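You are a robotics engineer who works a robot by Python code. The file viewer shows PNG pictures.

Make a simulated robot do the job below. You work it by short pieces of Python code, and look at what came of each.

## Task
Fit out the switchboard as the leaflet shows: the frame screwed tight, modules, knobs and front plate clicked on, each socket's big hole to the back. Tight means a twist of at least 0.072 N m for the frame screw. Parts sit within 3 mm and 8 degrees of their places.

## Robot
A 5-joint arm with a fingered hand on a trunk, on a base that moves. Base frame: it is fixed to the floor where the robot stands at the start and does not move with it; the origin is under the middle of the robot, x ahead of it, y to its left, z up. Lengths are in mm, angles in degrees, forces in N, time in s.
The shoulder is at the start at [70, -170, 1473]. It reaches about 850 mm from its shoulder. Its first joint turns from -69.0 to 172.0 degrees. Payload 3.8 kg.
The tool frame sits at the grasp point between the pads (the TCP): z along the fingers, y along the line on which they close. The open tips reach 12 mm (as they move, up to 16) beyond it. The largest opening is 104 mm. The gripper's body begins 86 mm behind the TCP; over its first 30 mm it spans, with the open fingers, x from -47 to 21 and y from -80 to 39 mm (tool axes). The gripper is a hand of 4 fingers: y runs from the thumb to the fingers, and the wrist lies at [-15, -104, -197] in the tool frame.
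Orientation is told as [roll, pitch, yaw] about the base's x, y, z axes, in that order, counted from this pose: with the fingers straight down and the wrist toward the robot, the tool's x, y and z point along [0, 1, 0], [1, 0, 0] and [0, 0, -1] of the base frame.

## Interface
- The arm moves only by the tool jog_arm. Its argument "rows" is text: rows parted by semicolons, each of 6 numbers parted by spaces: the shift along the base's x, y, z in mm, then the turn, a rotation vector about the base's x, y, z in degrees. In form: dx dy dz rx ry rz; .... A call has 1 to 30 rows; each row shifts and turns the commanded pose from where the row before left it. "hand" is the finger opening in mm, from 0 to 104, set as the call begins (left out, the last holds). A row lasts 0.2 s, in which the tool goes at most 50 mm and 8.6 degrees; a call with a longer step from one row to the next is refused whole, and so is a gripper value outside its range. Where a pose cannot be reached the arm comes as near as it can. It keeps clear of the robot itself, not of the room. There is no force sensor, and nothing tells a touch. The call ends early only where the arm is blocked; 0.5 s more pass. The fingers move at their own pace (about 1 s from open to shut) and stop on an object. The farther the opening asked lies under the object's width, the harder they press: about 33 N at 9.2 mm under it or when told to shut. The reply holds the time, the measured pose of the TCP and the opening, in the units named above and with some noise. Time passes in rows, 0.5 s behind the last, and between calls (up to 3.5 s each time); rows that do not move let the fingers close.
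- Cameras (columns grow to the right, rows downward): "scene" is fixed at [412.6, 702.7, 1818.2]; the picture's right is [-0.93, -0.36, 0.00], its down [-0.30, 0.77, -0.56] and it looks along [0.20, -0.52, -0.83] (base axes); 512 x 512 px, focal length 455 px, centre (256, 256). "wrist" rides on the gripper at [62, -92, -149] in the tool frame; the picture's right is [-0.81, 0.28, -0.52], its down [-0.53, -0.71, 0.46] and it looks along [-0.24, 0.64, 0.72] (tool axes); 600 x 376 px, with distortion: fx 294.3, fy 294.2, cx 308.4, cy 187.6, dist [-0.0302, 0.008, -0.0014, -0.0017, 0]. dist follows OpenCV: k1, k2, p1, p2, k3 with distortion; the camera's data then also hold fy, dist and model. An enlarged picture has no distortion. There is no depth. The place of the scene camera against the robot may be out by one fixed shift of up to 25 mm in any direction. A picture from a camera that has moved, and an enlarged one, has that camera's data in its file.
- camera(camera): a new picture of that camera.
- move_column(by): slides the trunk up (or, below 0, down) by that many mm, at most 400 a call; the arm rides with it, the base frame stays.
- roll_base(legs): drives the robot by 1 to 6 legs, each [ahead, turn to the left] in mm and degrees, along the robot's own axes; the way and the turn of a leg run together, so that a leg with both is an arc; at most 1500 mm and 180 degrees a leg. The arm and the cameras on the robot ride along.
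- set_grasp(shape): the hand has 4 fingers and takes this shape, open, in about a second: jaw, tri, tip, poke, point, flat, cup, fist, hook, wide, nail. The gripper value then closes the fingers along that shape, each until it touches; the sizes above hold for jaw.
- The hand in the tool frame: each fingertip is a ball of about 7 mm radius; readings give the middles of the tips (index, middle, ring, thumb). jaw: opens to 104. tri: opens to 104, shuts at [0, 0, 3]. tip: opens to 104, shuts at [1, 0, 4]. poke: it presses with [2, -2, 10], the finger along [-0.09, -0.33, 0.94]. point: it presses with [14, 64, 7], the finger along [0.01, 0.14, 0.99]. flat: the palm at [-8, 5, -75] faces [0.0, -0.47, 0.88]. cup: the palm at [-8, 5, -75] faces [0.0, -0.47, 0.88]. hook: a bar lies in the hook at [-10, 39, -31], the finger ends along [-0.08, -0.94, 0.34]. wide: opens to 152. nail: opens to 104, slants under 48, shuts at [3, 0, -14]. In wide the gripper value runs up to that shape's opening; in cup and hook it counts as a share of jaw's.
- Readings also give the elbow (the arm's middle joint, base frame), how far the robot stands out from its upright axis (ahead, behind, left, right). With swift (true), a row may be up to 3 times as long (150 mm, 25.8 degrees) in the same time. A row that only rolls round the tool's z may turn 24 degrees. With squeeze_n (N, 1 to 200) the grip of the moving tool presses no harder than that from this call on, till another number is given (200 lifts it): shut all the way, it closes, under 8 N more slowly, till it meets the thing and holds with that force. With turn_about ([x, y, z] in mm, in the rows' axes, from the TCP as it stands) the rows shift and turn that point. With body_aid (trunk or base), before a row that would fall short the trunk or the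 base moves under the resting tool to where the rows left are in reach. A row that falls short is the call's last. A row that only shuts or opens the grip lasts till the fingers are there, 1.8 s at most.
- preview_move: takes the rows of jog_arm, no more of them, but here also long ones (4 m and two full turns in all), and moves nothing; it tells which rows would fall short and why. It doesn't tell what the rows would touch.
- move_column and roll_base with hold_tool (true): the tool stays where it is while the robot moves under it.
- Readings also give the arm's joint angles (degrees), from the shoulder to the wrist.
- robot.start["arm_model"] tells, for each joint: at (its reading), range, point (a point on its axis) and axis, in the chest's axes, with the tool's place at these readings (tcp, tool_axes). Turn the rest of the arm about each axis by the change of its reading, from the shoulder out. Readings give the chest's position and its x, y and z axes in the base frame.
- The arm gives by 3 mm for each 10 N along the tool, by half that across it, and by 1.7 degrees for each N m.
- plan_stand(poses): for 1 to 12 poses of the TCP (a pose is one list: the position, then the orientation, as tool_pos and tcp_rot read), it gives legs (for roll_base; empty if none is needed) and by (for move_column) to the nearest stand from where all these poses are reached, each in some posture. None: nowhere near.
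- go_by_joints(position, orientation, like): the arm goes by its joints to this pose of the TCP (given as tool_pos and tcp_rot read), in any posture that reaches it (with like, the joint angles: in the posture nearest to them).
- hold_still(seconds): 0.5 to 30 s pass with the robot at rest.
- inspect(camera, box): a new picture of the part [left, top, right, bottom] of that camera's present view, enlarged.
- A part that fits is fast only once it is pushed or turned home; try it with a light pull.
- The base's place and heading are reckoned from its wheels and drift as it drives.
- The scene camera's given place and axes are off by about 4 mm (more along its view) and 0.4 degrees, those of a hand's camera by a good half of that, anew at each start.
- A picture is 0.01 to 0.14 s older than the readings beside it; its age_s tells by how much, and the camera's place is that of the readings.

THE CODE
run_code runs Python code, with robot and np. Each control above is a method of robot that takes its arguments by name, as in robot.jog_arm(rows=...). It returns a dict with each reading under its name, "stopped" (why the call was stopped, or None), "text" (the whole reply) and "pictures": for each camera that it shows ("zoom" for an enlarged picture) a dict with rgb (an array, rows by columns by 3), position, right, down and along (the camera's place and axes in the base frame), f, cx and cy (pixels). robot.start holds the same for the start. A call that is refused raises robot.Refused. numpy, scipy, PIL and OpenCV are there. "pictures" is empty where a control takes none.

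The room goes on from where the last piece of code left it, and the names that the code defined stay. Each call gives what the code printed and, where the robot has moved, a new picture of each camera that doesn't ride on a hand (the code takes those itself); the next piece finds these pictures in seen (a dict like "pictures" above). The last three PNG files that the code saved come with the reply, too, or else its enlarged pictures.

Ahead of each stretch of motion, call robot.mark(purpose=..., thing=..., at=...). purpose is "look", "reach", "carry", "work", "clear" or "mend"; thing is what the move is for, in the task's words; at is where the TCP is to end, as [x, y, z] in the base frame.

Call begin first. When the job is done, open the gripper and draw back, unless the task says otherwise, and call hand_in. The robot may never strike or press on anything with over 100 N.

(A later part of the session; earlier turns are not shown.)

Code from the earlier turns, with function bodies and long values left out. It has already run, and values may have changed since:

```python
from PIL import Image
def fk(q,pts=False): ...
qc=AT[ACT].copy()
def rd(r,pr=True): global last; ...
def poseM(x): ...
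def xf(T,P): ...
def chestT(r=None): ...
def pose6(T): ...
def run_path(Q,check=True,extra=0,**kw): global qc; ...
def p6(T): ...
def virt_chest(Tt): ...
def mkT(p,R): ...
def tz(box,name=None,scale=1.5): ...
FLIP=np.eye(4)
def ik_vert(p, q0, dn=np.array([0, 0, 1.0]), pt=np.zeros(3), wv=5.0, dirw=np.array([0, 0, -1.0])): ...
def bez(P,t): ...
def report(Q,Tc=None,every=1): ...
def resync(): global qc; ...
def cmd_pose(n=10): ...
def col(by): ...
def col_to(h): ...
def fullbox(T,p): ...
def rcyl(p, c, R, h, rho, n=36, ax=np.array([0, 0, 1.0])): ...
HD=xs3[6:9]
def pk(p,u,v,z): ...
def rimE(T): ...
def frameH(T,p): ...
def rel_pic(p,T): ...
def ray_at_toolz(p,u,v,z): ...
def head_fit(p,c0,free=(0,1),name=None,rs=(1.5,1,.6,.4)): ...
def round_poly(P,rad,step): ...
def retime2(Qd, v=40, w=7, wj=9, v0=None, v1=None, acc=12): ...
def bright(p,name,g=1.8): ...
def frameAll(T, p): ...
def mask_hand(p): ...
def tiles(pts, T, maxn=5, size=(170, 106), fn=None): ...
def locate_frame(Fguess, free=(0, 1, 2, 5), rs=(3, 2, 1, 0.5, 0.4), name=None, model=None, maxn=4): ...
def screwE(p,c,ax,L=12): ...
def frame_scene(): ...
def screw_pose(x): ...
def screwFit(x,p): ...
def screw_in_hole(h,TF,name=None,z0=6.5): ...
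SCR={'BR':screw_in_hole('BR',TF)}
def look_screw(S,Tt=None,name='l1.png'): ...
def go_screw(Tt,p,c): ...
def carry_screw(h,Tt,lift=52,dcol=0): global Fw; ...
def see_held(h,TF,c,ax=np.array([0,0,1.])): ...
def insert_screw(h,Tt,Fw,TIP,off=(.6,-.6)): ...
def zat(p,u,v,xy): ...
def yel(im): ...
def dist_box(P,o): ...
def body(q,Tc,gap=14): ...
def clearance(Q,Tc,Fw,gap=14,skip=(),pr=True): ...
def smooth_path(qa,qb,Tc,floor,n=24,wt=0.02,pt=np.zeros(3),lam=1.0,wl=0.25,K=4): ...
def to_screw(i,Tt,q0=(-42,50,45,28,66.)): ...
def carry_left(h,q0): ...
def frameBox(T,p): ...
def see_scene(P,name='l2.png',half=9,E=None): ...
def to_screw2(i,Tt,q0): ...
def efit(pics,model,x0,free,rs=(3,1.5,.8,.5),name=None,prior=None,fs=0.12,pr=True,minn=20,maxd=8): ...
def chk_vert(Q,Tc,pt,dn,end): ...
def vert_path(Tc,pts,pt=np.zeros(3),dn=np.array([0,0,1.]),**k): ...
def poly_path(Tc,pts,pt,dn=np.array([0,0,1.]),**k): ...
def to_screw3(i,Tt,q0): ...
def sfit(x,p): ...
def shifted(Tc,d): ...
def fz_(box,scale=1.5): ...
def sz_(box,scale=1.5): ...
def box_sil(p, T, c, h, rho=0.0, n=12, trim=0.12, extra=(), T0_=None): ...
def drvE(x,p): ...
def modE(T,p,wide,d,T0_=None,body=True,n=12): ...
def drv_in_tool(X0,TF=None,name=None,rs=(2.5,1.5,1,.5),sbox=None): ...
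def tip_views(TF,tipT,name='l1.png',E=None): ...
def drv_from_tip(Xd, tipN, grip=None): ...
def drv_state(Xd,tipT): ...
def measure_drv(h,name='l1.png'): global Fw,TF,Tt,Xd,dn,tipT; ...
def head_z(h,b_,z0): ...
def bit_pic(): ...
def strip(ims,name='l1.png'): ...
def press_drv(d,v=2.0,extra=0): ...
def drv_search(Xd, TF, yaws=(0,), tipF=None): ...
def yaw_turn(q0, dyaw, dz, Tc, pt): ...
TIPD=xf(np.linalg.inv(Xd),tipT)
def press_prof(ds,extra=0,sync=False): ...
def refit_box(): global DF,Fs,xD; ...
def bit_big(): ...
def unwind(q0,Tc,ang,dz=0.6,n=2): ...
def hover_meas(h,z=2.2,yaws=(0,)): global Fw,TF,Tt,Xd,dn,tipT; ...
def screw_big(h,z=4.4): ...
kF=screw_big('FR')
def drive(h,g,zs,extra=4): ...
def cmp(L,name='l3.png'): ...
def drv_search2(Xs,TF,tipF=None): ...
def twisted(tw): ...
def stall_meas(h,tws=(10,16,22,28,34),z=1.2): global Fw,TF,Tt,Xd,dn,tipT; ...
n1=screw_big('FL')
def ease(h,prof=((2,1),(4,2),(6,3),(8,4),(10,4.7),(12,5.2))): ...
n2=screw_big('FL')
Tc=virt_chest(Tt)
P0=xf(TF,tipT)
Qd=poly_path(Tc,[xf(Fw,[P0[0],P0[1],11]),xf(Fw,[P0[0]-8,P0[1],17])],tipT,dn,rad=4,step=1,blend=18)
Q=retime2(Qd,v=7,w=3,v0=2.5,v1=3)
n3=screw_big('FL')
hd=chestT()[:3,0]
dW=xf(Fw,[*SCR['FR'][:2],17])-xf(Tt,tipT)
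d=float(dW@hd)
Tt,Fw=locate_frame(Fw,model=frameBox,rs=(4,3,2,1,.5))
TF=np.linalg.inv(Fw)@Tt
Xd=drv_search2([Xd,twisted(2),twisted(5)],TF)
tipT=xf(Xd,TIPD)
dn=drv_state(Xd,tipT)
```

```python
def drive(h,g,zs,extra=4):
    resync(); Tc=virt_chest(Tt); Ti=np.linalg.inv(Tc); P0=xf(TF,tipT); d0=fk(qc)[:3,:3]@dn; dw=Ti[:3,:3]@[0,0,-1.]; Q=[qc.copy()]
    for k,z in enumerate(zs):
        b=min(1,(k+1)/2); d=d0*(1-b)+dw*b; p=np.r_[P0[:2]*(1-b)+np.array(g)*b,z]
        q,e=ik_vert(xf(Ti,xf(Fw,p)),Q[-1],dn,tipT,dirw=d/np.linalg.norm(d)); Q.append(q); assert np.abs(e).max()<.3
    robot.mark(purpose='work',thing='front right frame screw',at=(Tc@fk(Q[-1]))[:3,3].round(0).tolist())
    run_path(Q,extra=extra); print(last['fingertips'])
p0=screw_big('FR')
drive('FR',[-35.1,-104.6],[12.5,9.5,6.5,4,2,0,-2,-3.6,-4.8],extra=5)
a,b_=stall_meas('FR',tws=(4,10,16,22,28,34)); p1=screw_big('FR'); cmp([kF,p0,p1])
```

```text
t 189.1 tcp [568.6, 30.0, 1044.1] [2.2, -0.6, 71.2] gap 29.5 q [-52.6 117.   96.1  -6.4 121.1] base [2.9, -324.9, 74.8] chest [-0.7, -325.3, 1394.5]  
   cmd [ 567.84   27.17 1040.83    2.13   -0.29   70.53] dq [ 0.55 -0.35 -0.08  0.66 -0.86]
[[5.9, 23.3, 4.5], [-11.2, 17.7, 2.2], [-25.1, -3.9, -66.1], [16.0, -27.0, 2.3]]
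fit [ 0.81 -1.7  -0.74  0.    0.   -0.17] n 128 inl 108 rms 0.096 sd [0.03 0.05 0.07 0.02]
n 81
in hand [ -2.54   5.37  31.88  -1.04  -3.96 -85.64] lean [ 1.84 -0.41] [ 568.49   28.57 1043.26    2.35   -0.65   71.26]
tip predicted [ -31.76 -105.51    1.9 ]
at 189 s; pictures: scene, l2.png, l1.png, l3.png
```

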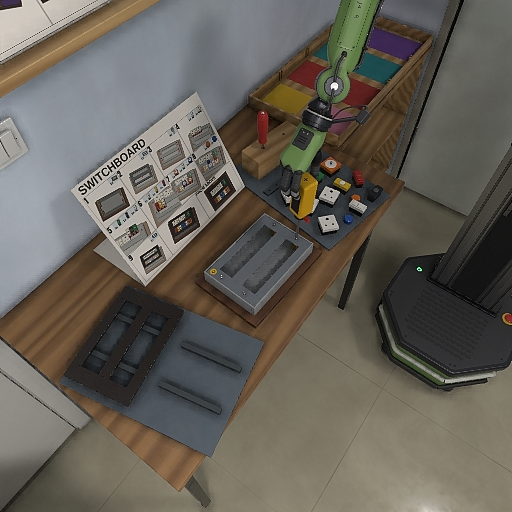

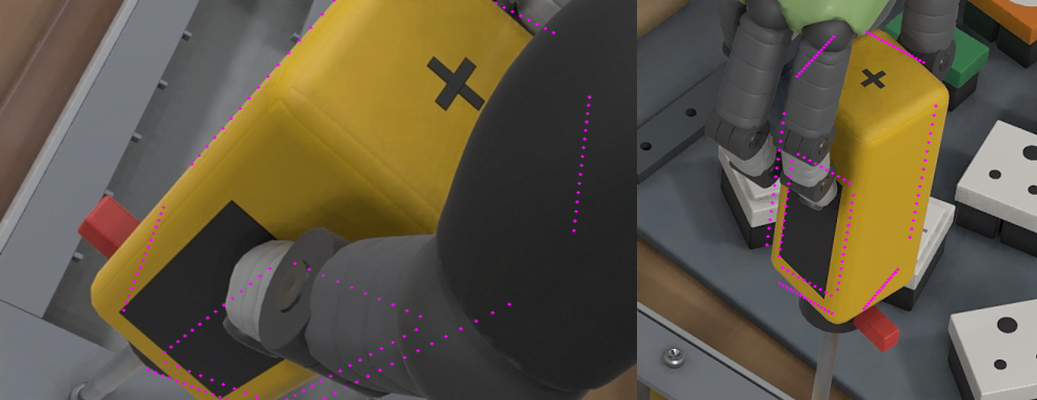

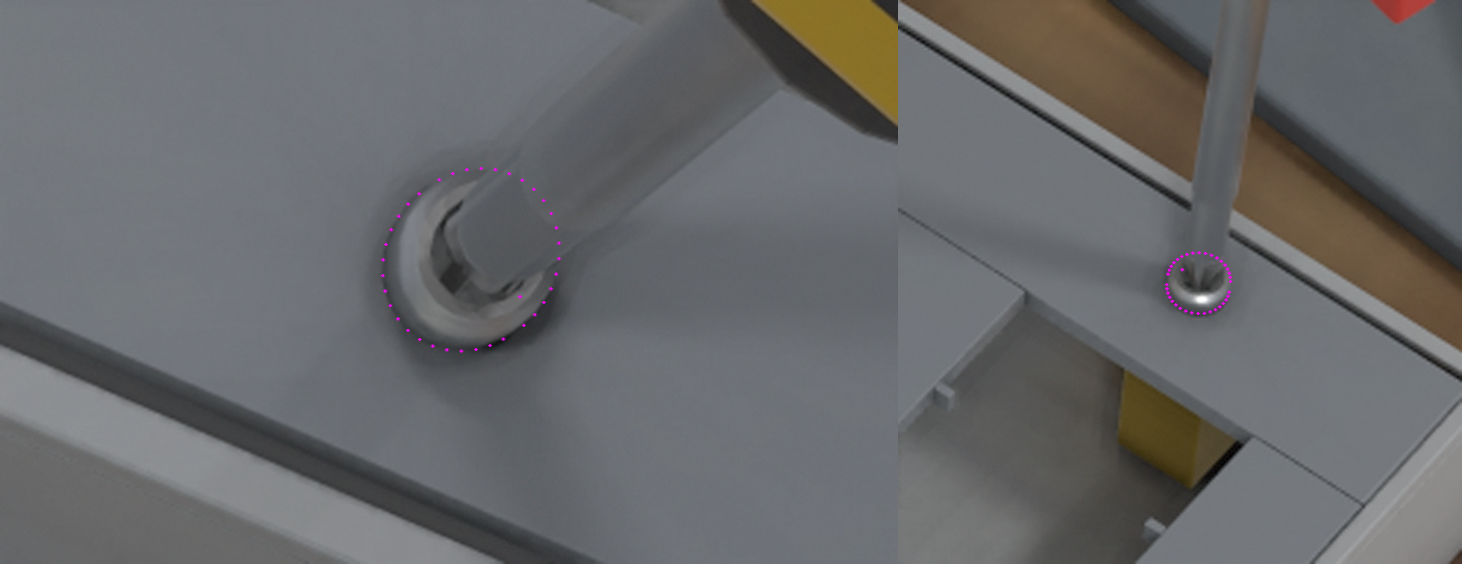

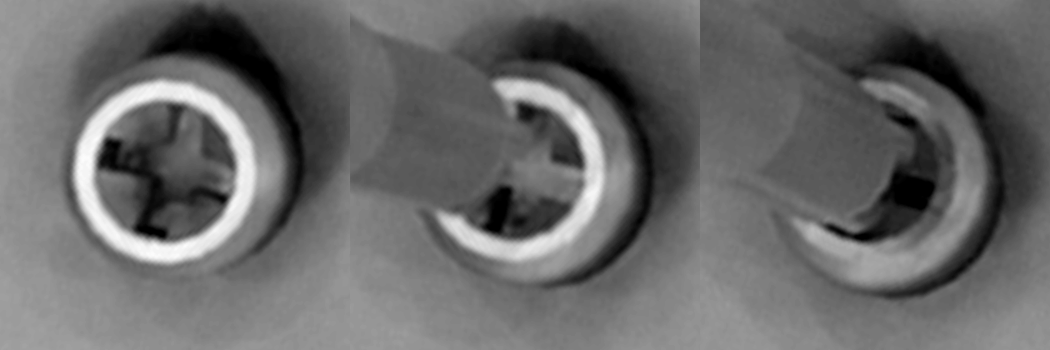

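```python
a,b_=stall_meas('FR',tws=(-12,-18,-24,-30))
a,b_=ease('FR',prof=((-1.5,1.5),(-3,3),(-4.5,4.5),(-6,5.4)))
p2=screw_big('FR'); cmp([p0,p1,p2])
```

```text
fit [-0.06 -0.05  0.11  0.    0.    0.01] n 126 inl 109 rms 0.104 sd [0.03 0.04 0.07 0.02]
n 147
in hand [  -2.89    9.62   31.73    0.52   -4.09 -104.11] lean [ 1.88 -0.15] [ 568.49   28.57 1043.26    2.35   -0.65   71.26]
tip predicted [ -35.83 -104.7     1.8 ]
(array([-53.85, 116.69,  89.54,   1.17, 129.83]), array([ 0.07,  0.16, -0.21,  0.53,  6.4 ,  0.39]))
t 190.4 tcp [590.4, 24.6, 1043.0] [8.5, 1.9, 64.7] gap 28.2 q [-53.5 116.1  89.8   1.1 129.3] base [2.9, -324.9, 74.8] chest [2.1, -322.4, 1394.1]  
   cmd [ 590.95   27.61 1042.9     8.18    2.     64.64] dq [ 0.35 -0.59  0.26 -0.07 -0.53]
[[9.9, 17.6, 3.3], [-5.7, 25.3, 2.8], [-25.1, -3.9, -66.1], [-13.5, -26.9, 1.0]]
fit [-0.24 -0.36  2.08  0.    0.    0.13] n 186 inl 166 rms 0.116 sd [0.01 0.09 0.11 0.01]
n 147
in hand [ -4.84  -2.89  34.53  -0.29  -0.29 -66.89] lean [-8.05 -1.01] [ 590.41   26.5  1043.4     8.43    1.72   64.74]
tip predicted [ -36.56 -104.89    3.87]
at 190 s; pictures: scene, l2.png, l1.png, l3.png
```

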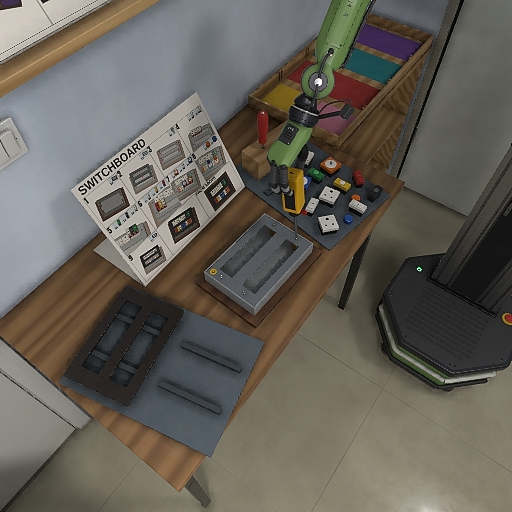

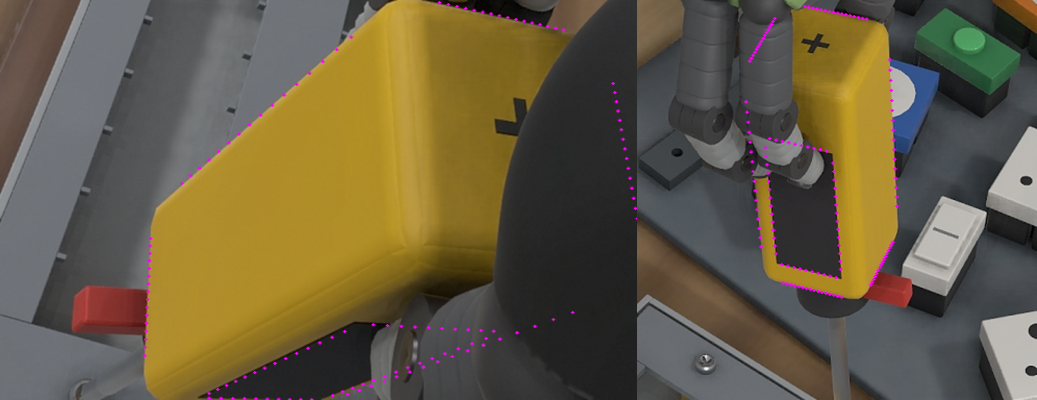

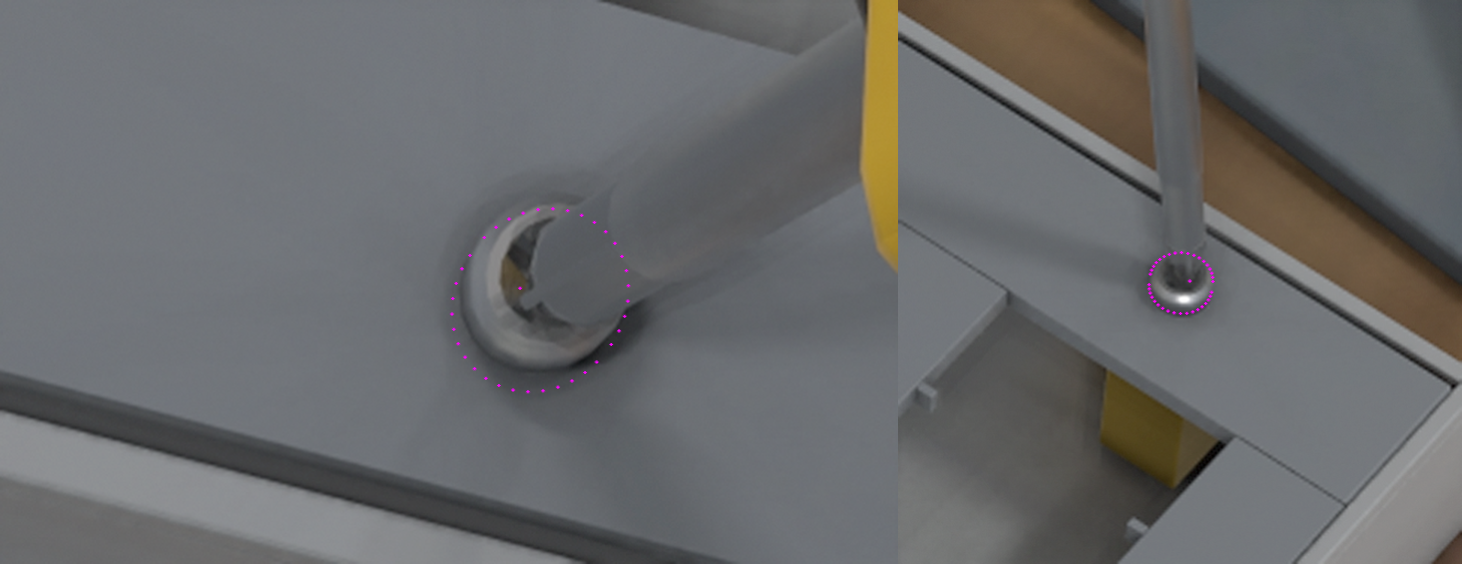

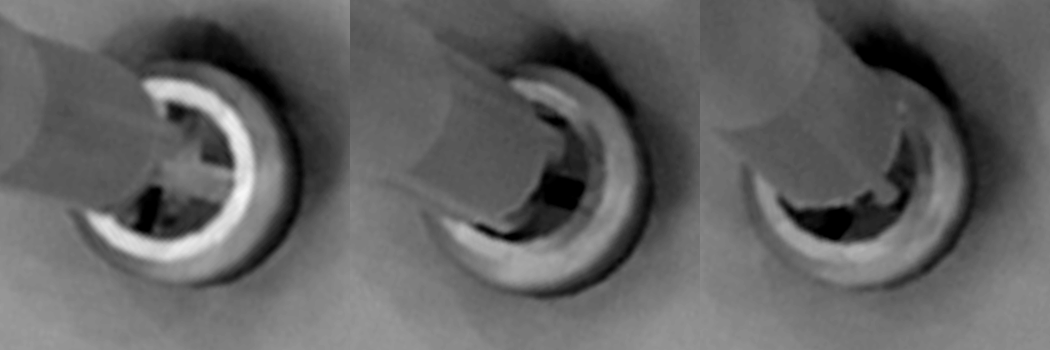

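```python
def state(h,tws=(-22,-14,-6,2,10,18,26,34),z=1.3):
    global Tt,Fw,TF,Xd,tipT,dn
    Tt,Fw=locate_frame(Fw,model=frameBox,rs=(4,3,2,1,.5)); TF=np.linalg.inv(Fw)@Tt
    Xd=drv_search2([mkT(np.array([dx,0,0.]),np.eye(3))@twisted(t) for t in tws for dx in (-2,1)],TF,tipF=np.r_[SCR[h][:2],z]); tipT=xf(Xd,TIPD); dn=drv_state(Xd,tipT)
    print('in hand',p6(FLIP@Xd),'lean',np.degrees(np.arcsin((TF[:3,:3]@dn)[:2])),'tip',xf(TF,tipT),'tool',pose6(Tt),'TFz',TF[2,3]); return screw_big(h)
Xr=twisted(6); tipR=xf(Xr,TIPD); dnR=drv_state(Xr,tipR)
tipR=tipT.copy(); dnR=tipR-xf(Xr,[0,0,0]); dnR/=np.linalg.norm(dnR); print(tipR,dnR)
Tc=Tt@np.linalg.inv(fk(qc)); Ti=np.linalg.inv(Tc); P=xf(Tt,tipR); d0=fk(qc)[:3,:3]@dnR; dw=Ti[:3,:3]@[0,0,-1.]; Q=[qc.copy()]
for b in (.2,.45,.7,.9,1):
    d=d0*(1-b)+dw*b; Q.append(ik_vert(xf(Ti,P-[0,0,0.5*b]),Q[-1],dnR,tipR,dirw=d/np.linalg.norm(d))[0]); print(pose6(Tc@fk(Q[-1])))
robot.mark(purpose='work',thing='front right frame screw',at=(Tc@fk(Q[-1]))[:3,3].round(0).tolist())
run_path(Q); print(last['fingertips']); p3=state('FR'); cmp([p1,p2,p3])
```

```text
[ -4.25  -5.81 185.09] [-0.03 -0.01  1.  ]
[ 585.79   27.05 1043.88    7.17    1.04   66.94]
[ 579.98   27.73 1044.32    5.53    0.33   69.65]
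[ 574.16   28.41 1044.58    3.84   -0.22   72.27]
[ 569.5    28.94 1044.64    2.46   -0.54   74.29]
[ 567.17   29.2  1044.63    1.77   -0.67   75.26]
t 191.8 tcp [566.5, 28.9, 1046.0] [1.9, -0.4, 74.9] gap 28.3 q [-51.8 116.4  95.8  -3.9 117.2] base [2.9, -324.9, 74.8] chest [1.8, -322.8, 1394.2]  
   cmd [ 567.51   30.05 1044.43    1.56   -0.37   75.17] dq [ 0.07 -0.13  0.05  0.16  0.09]
[[8.9, 20.1, 4.0], [-8.0, 23.5, 3.3], [-25.1, -3.9, -66.1], [-6.6, -28.1, 2.1]]
fit [-0.08  0.33 -0.06  0.    0.   -0.05] n 121 inl 108 rms 0.109 sd [0.03 0.05 0.08 0.02]
n 163
in hand [ -3.97   0.24  31.73  -0.46  -1.67 -76.72] lean [-0.01  0.07] tip [ -35.34 -104.99    2.08] tool [ 566.77   29.02 1046.03    1.91   -0.43   74.98] TFz 189.99705842619187
at 192 s; pictures: scene, l2.png, l3.png
```

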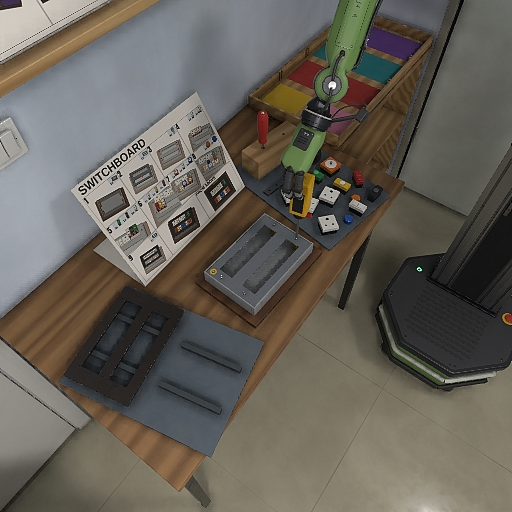

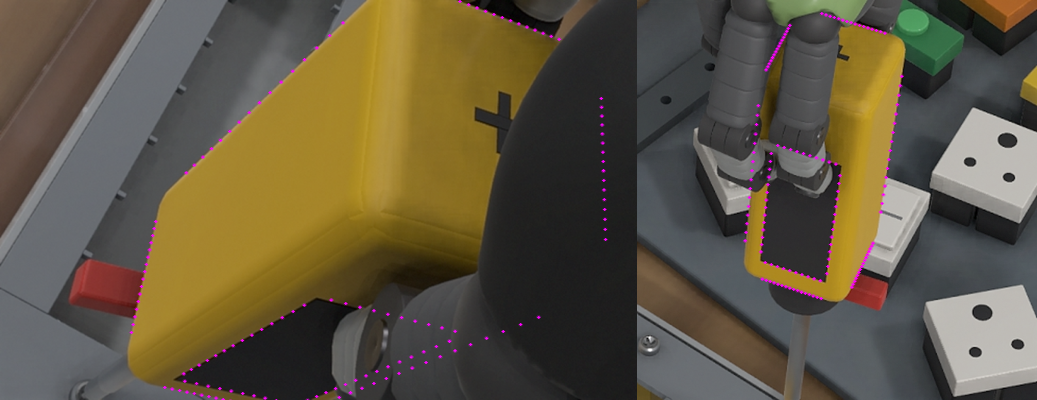

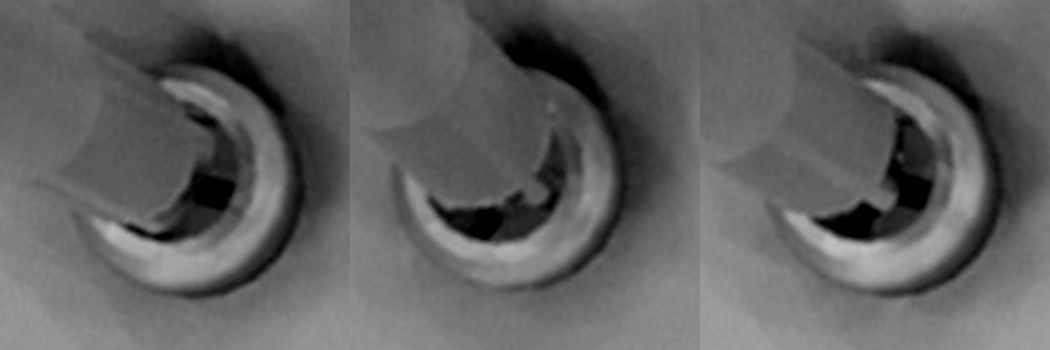

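```python
r=press_prof([2,2],extra=2); print(r['fingertips']); p4=state('FR',z=1.5)
ok=p6(FLIP@Xd)[5]<-56
if ok:
    r=press_prof([1.3,1.2],extra=2); print(r['fingertips']); p5=state('FR',z=1.5); cmp([p3,p4,p5])
else: cmp([p3,p4])
```

```text
t 192.8 tcp [566.6, 31.3, 1043.5] [1.4, -0.3, 71.9] gap 28.8 q [-53.  117.7  96.5  -6.9 120.7] base [2.9, -324.9, 74.8] chest [0.7, -322.5, 1396.7]  
   cmd [ 566.85   30.35 1043.29    1.54   -0.39   71.9 ] dq [-0.17  0.42 -0.1   0.22  0.25]
[[9.1, 19.1, 2.6], [-8.0, 23.5, 3.3], [-25.1, -3.9, -66.1], [-9.9, -28.0, 1.7]]
fit [-0.03  0.37 -1.84  0.    0.   -0.05] n 124 inl 106 rms 0.088 sd [0.03 0.05 0.07 0.02]
n 154
in hand [ -3.97  -2.66  32.29  -0.44  -0.84 -70.29] lean [-0.47 -0.13] tip [ -35.17 -105.26    0.81] tool [ 566.31   30.1  1042.41    1.6    -0.29   72.19] TFz 188.2144148425184
t 194.3 tcp [565.6, 30.9, 1042.6] [1.8, -1.0, 71.6] gap 26.7 q [-52.2 116.7  97.3  -7.9 120.3] base [2.9, -324.8, 74.8] chest [-0.1, -323.7, 1394.7]  
   cmd [ 566.08   29.34 1038.69    1.54   -0.36   69.98] dq [ 1.31 -1.15  0.27  0.98 -2.29]
[[9.3, 16.2, 3.0], [-7.5, 25.5, 3.0], [-25.1, -3.9, -66.1], [-18.8, -26.7, 0.3]]
fit [-0.91  0.64  0.94  0.    0.    0.1 ] n 125 inl 105 rms 0.110 sd [0.03 0.06 0.09 0.02]
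n 151
in hand [ -4.25  -6.19  33.37  -0.84  -0.21 -57.62] lean [-1.11  0.17] tip [ -34.71 -104.93    0.75] tool [ 565.05   31.1  1042.38    1.96   -1.04   71.6 ] TFz 187.23341793968768
at 194 s; pictures: scene, l2.png, l3.png
```

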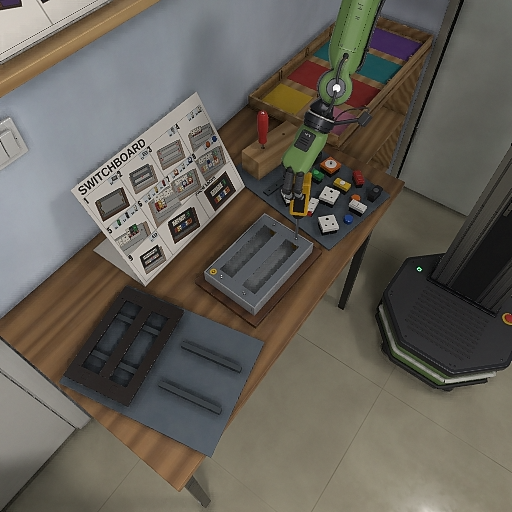

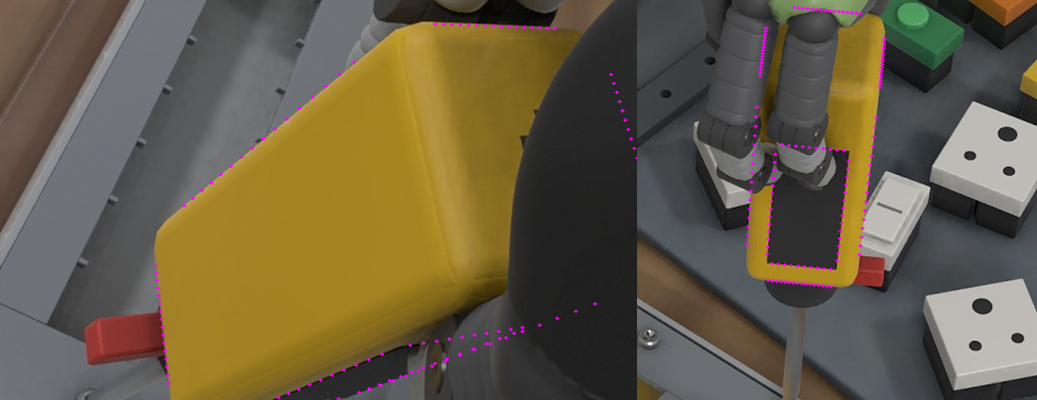

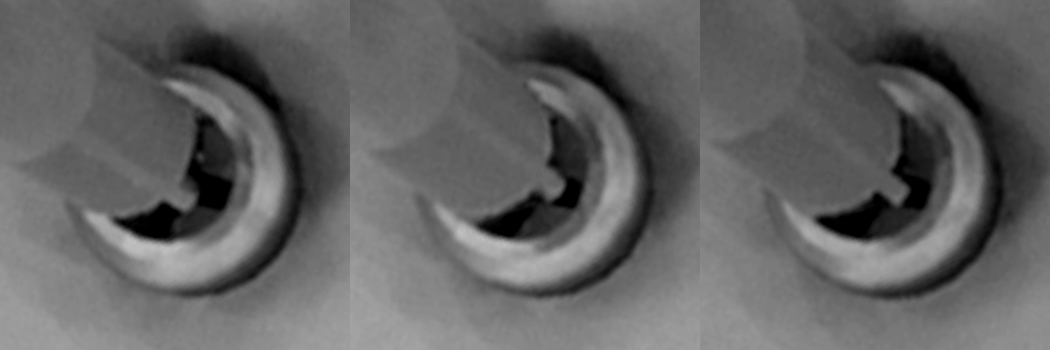

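```python
r=rd(robot.jog_arm(rows='0 0 0 0 0 0; 0 0 0 0 0 0',squeeze_n=17)); print(r['fingertips']); p6_=state('FR',z=1.0); cmp([p4,p5,p6_])
```

```text
t 195.2 tcp [567.4, 31.1, 1043.6] [1.7, -0.7, 70.2] gap 33.5 q [-53.1 118.   96.8  -8.3 122.7] base [2.9, -324.9, 74.8] chest [-1.7, -323.4, 1395.2]  
[[7.0, 23.0, 4.3], [-9.9, 19.3, 2.5], [-25.1, -3.9, -66.1], [9.5, -29.4, 3.0]]
fit [-0.14 -0.53 -1.46  0.    0.   -0.03] n 132 inl 110 rms 0.123 sd [0.03 0.05 0.08 0.02]
n 167
in hand [  -3.2     9.65   33.18    0.04   -4.52 -101.04] lean [ 2.81 -0.62] tip [ -35.31 -104.14    2.3 ] tool [ 565.68   32.44 1041.93    1.77   -0.59   70.18] TFz 188.24067036365796
at 195 s; pictures: scene, l2.png, l3.png
```

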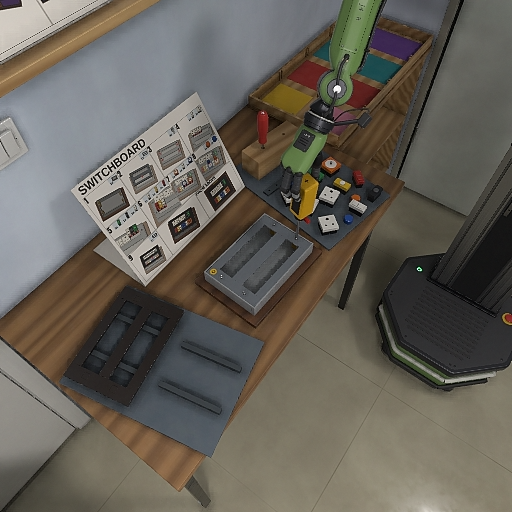

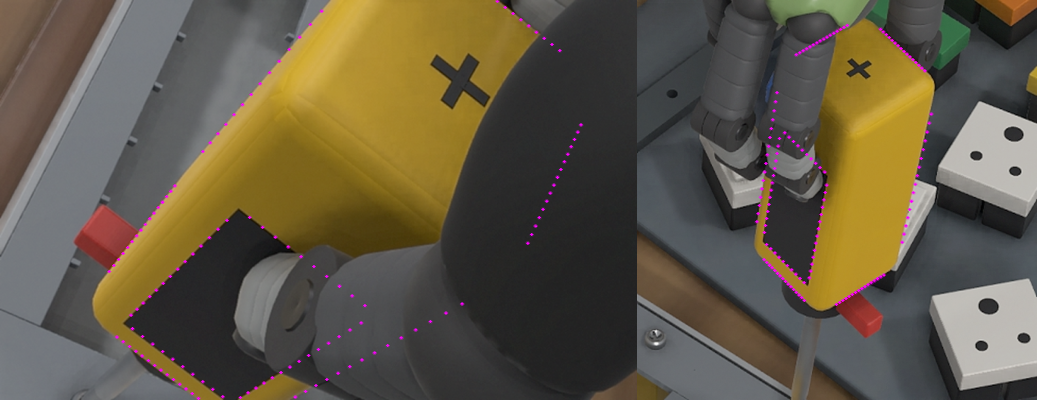

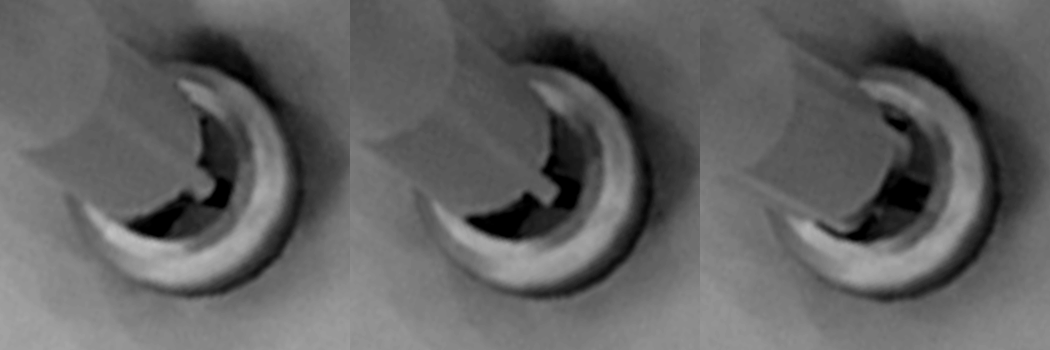

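```python
Xd=np.linalg.inv(FLIP)@poseM([-3.6,3.3,31.5,-0.4,-2.8,-85]); tipT=xf(Xd,TIPD); dn=drv_state(Xd,tipT)
Tc=Tt@np.linalg.inv(fk(qc)); P0=xf(TF,tipT); print(P0)
Qd=poly_path(Tc,[xf(Fw,[P0[0],P0[1],15]),xf(Fw,[P0[0]-7,P0[1],22])],tipT,dn,rad=4,step=1,blend=22)
Q=retime2(Qd,v=7,w=3,v0=2.5,v1=3)
robot.mark(purpose='carry',thing='power driver to the front left frame screw, for a final tightening',at=xf(Fw,[-35,103,205]).round(0).tolist())
run_path(Q,squeeze_n=22); refit_box()
def hover_meas(h,z=2.2,tws=(0,5,10)):
    global Tt,Fw,TF,Xd,tipT,dn
    Tt,Fw=locate_frame(Fw,model=frameBox,rs=(4,3,2,1,.5)); TF=np.linalg.inv(Fw)@Tt
    Xd=drv_search2([Xd]+[twisted(t) for t in tws],TF); tipT=xf(Xd,TIPD); dn=drv_state(Xd,tipT); print('in hand',p6(FLIP@Xd),'lean',np.degrees(np.arcsin((TF[:3,:3]@dn)[:2])))
    return tip_views(TF,tipT,E=lambda p:rcyl(p,[*SCR[h][:2],z],*HD))
a,b_=hover_meas('FR'); p7=screw_big('FR'); cmp([kF,p7])
```

```text
[ -35.04 -102.02    0.22]
t 197.2 tcp [564.5, 32.1, 1059.1] [2.6, 0.2, 85.2] gap 31.4 q [-49.8 115.9  92.3   7.  109.3] base [2.9, -324.9, 74.8] chest [2.4, -321.7, 1395.6]  
   cmd [ 564.44   33.76 1060.88    2.64    0.06   84.99] dq [-0.1  -0.12  0.03  0.09 -0.32]
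fit [-7.3  -4.88  0.    0.    0.   -3.04] n 355 inl 348 rms 0.108 sd [0.01 0.02 0.01]
fit [-0.46 -0.58  2.09  0.    0.   -0.02] n 150 inl 134 rms 0.107 sd [0.02 0.05 0.12 0.01]
n 135
in hand [ -4.4    1.01  32.06  -1.33  -3.26 -74.62] lean [ 1.04 -0.67]
tip predicted [ -34.   -106.31   16.86]
at 197 s; pictures: scene, l2.png, l1.png, l3.png
```

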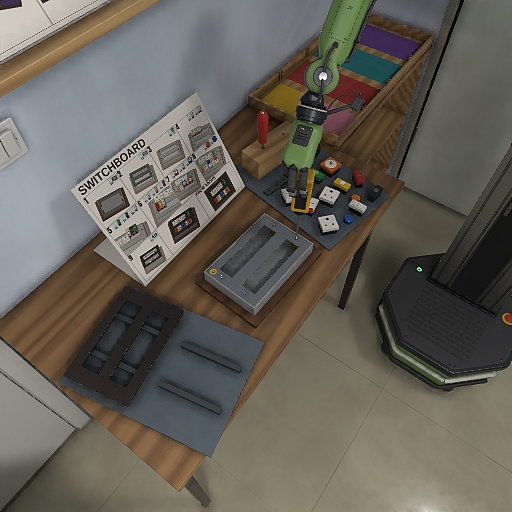

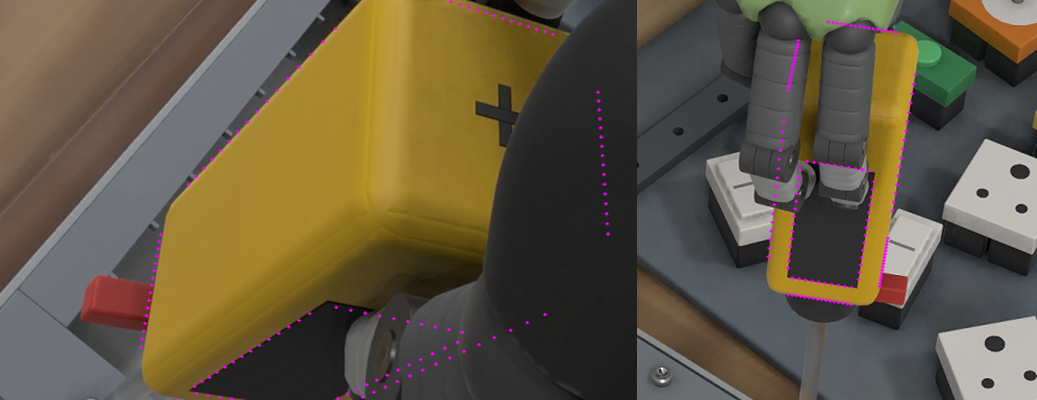

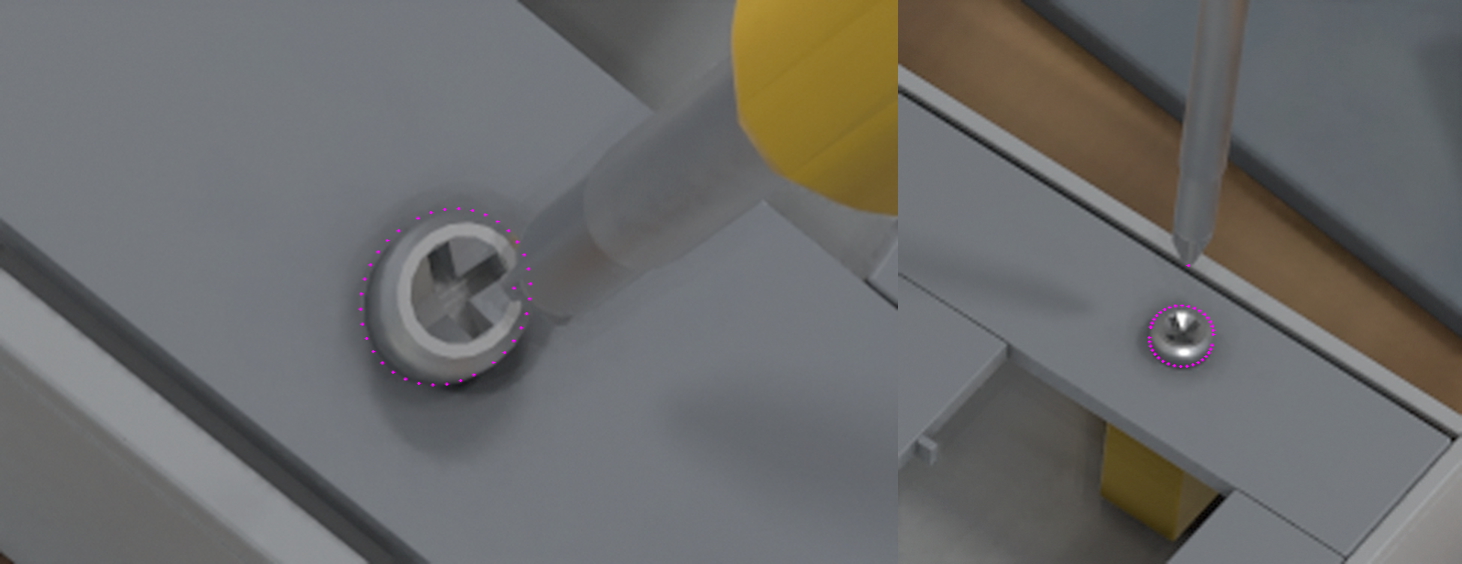

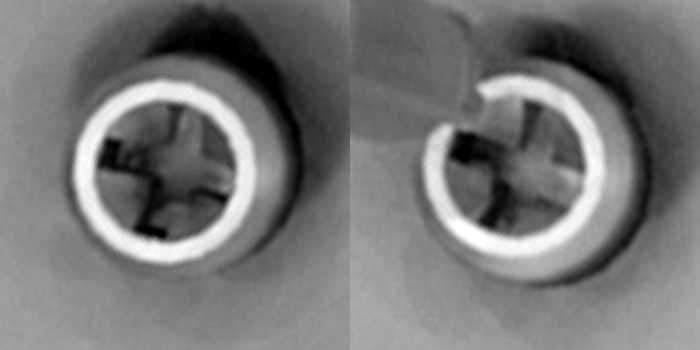

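```python
a,b_=hover_meas('FR',tws=(0,5,10,15,20)); print(last['fingertips']); print(robot.preview_move(rows='0 0 0 0 0 0')['text'])
```

```text
fit [ 0.    0.01 -0.03  0.    0.    0.  ] n 150 inl 138 rms 0.105 sd [0.02 0.04 0.11 0.01]
n 129
in hand [ -4.43   1.03  32.01  -1.32  -3.3  -74.65] lean [ 1.07 -0.65]
tip predicted [ -33.92 -106.27   16.84]
[[10.8, 19.3, 3.7], [-8.4, 24.8, 3.8], [-25.1, -3.9, -66.1], [-9.7, -27.8, 2.4]]
every row is in reach
fingertips at the last pose, as now bent (base frame): [[555.0, 53.0, 1057.0], [574.0, 56.0, 1056.0], [591.0, 26.0, 1125.0], [570.0, 4.0, 1058.0]]
at 197 s; pictures: scene, l2.png, l1.png
```

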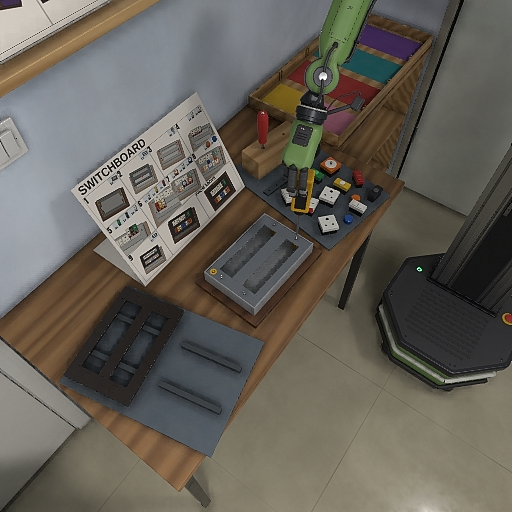

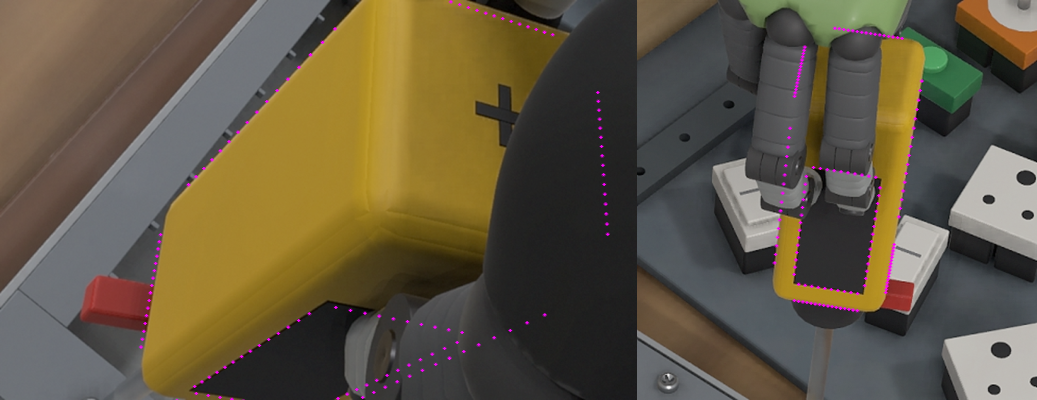

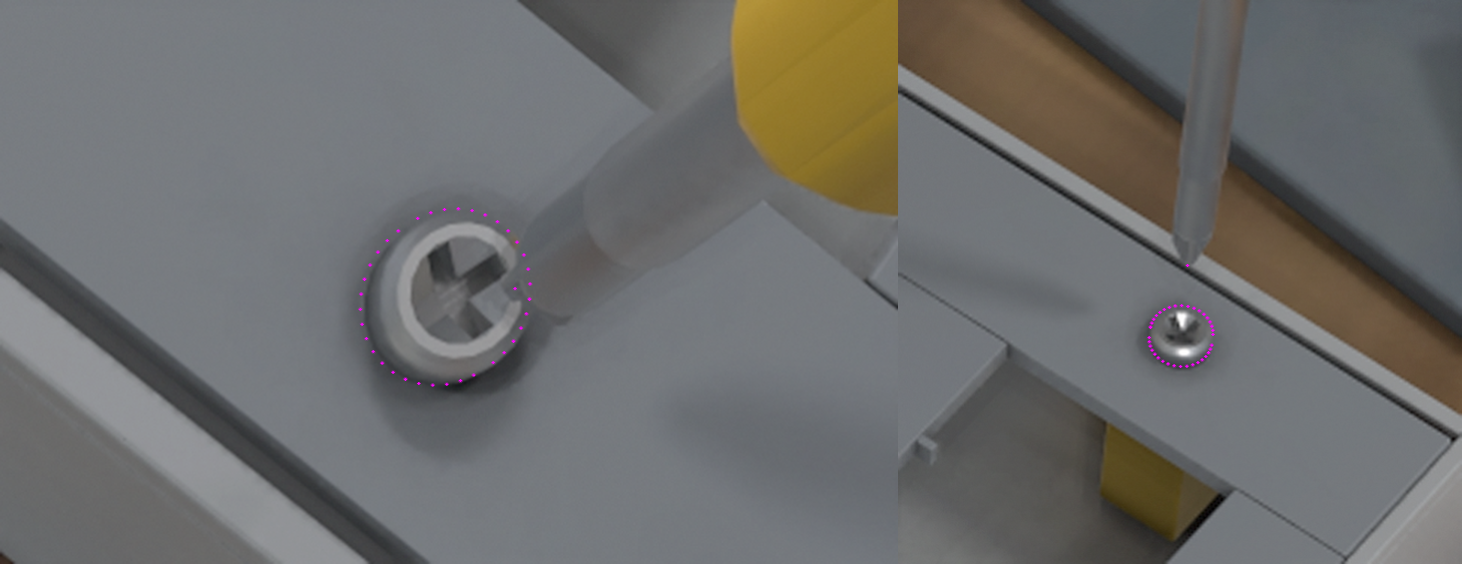

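```python
def quick():
    p=tz([200,200,370,306],None,0.8); return np.asarray(p['rgb'])
qs=[quick()]
for k in range(2):
    r=rd(robot.hold_still(seconds=0.5)); print(r['fingertips']); qs.append(quick())
Image.fromarray(np.hstack(qs)).save('l1.png')
```

```text
t 197.7 tcp [564.5, 31.9, 1058.8] [2.7, 0.1, 85.2] gap 31.4 q [-49.8 115.9  92.3   7.  109.4] base [2.9, -324.9, 74.8] chest [2.6, -321.9, 1395.5]  
[[10.8, 19.3, 3.7], [-8.4, 24.8, 3.8], [-25.1, -3.9, -66.1], [-9.7, -27.8, 2.4]]
t 198.2 tcp [564.5, 31.8, 1058.8] [2.7, 0.1, 85.2] gap 31.4 q [-49.8 115.9  92.3   7.  109.4] base [2.9, -324.9, 74.8] chest [2.6, -321.9, 1395.5]  
[[10.8, 19.3, 3.7], [-8.4, 24.8, 3.8], [-25.1, -3.9, -66.1], [-9.7, -27.8, 2.4]]
at 198 s; pictures: scene, l1.png
```

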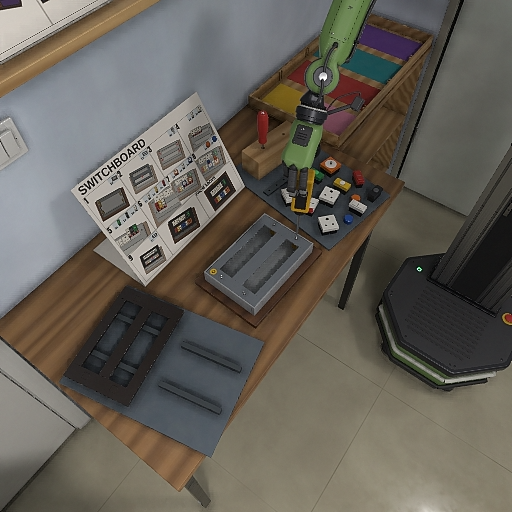

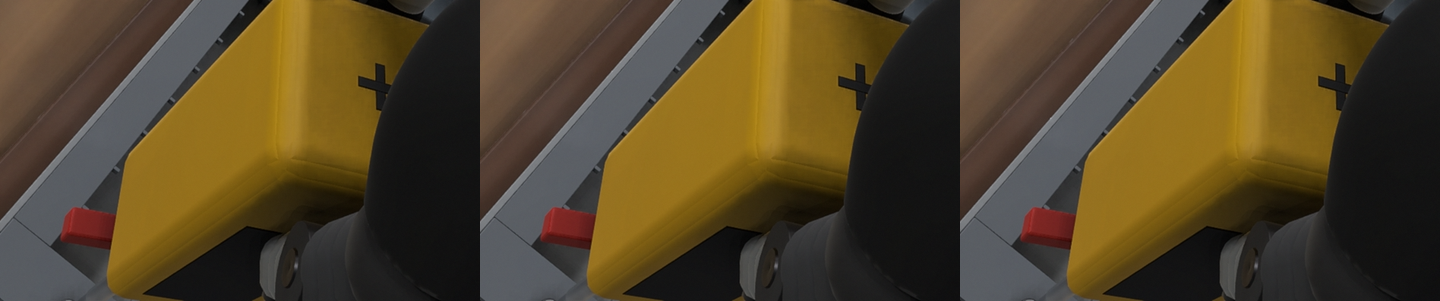

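```python
def roll_to(h):
    hd=chestT()[:3,0]; dW=xf(Fw,[*SCR[h][:2],17])-xf(Tt,tipT); d=float(dW@hd); print(d,dW-d*hd)
    rd(robot.roll_base(legs=[[round(d,1),0]]))
    for _ in range(8): robot.camera(camera='wrist')
roll_to('FL')
```

```text
209.29218538899025 [ 5.71 -1.56  0.97]
t 200.3 tcp [620.3, 237.7, 1057.8] [2.6, 0.2, 85.1] gap 31.0 q [-49.8 115.9  92.3   7.  109.3] base [57.3, -119.1, 74.9] chest [59.2, -117.1, 1394.3]
at 200 s; pictures: scene
```

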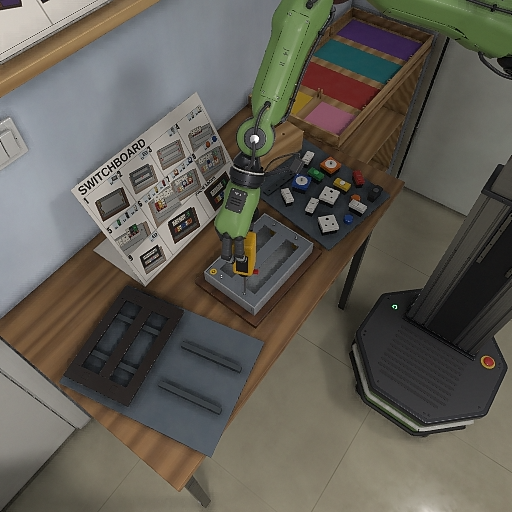

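```python
a,b_=hover_meas('FL',tws=(0,5,10,15,20)); f0=screw_big('FL'); cmp([n3,f0])
```

```text
fit [ 1.29  0.81 -0.52  0.    0.    0.06] n 126 inl 120 rms 0.102 sd [0.03 0.05 0.18 0.02]
n 132
in hand [ -4.43   0.45  33.    -1.12  -3.6  -75.32] lean [ 1.33 -0.45]
tip predicted [-40.2  106.7   15.49]
at 200 s; pictures: l2.png, l1.png, l3.png
```

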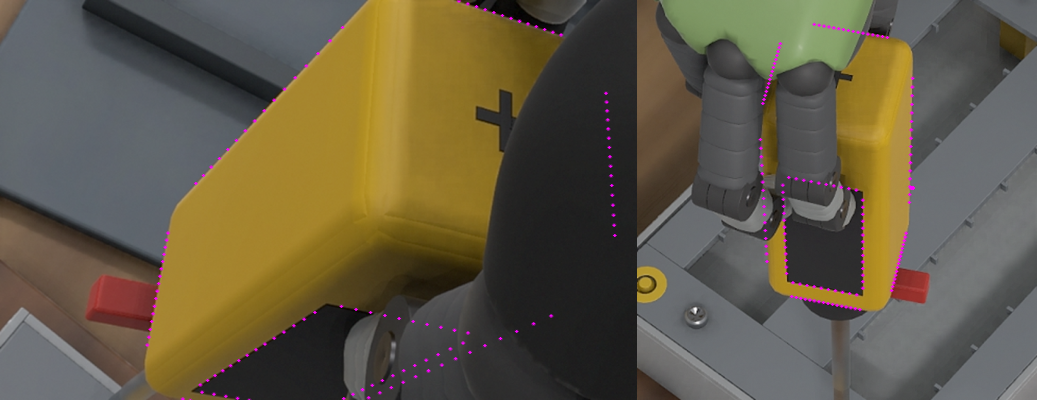

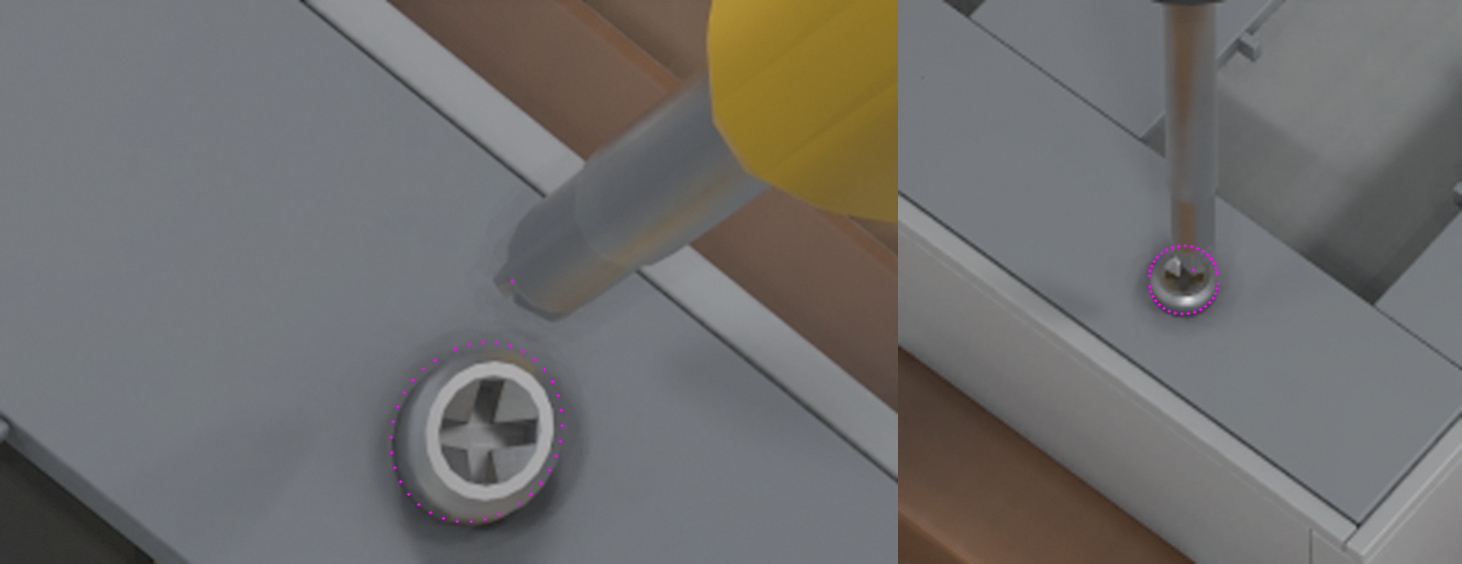

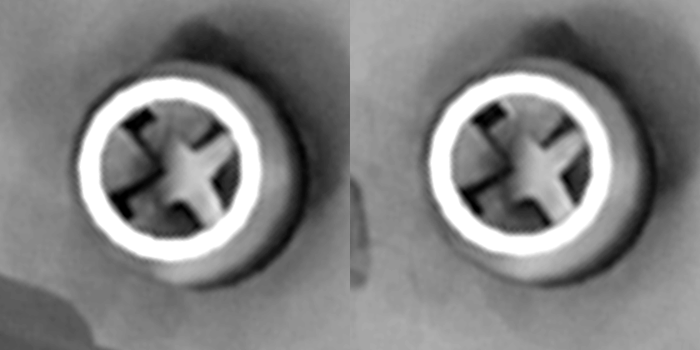

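```python
NAME={'BL':'back left','FL':'front left','BR':'back right','FR':'front right'}
def drive(h,g,zs,extra=4,nb=3):
    resync(); Tc=virt_chest(Tt); Ti=np.linalg.inv(Tc); P0=xf(TF,tipT); d0=fk(qc)[:3,:3]@dn; dw=Ti[:3,:3]@[0,0,-1.]; Q=[qc.copy()]
    for k,z in enumerate(zs):
        b=min(1,(k+1)/nb); d=d0*(1-b)+dw*b; p=np.r_[P0[:2]*(1-b)+np.array(g)*b,z]
        q,e=ik_vert(xf(Ti,xf(Fw,p)),Q[-1],dn,tipT,dirw=d/np.linalg.norm(d)); Q.append(q); assert np.abs(e).max()<.3
    print(pose6(Tc@fk(Q[-1])),Q[-1])
    robot.mark(purpose='work',thing=NAME[h]+' frame screw',at=(Tc@fk(Q[-1]))[:3,3].round(0).tolist())
    run_path(Q,extra=extra); print(last['fingertips'])
drive('FL',[-35.1,103.15],[14,11.5,8.5,6,4,2,0,-2,-3.8,-5.2],extra=4)
f1=state('FL',tws=(-22,-14,-6,2,10,18,26,34,42)); cmp([f0,f1])
```

```text
[ 627.68  230.37 1037.41    3.72   -0.27   69.07] [-52.73 115.73  95.91  -6.46 122.43]
t 203.5 tcp [629.3, 228.2, 1043.2] [3.6, -0.7, 69.7] gap 31.0 q [-52.3 115.2  95.7  -5.8 121.4] base [57.3, -119.1, 74.9] chest [56.8, -119.0, 1398.3]  
   cmd [ 627.15  228.83 1042.51    3.67   -0.4    69.05] dq [ 0.43 -0.53 -0.21  0.66 -1.03]
[[9.9, 19.9, 4.3], [-7.4, 23.6, 2.6], [-25.1, -3.9, -66.1], [-6.5, -29.4, 2.5]]
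fit [ 0.64  0.2  -1.53  0.    0.   -0.28] n 120 inl 110 rms 0.095 sd [0.05 0.05 0.13 0.03]
n 132
in hand [ -5.43  -0.32  32.99  -0.69  -3.46 -72.7 ] lean [0.03 0.84] tip [-35.17 103.71   1.18] tool [ 628.22  228.37 1042.34    3.73   -0.76   69.64] TFz 187.93255489476985
at 203 s; pictures: scene, l2.png, l3.png
```

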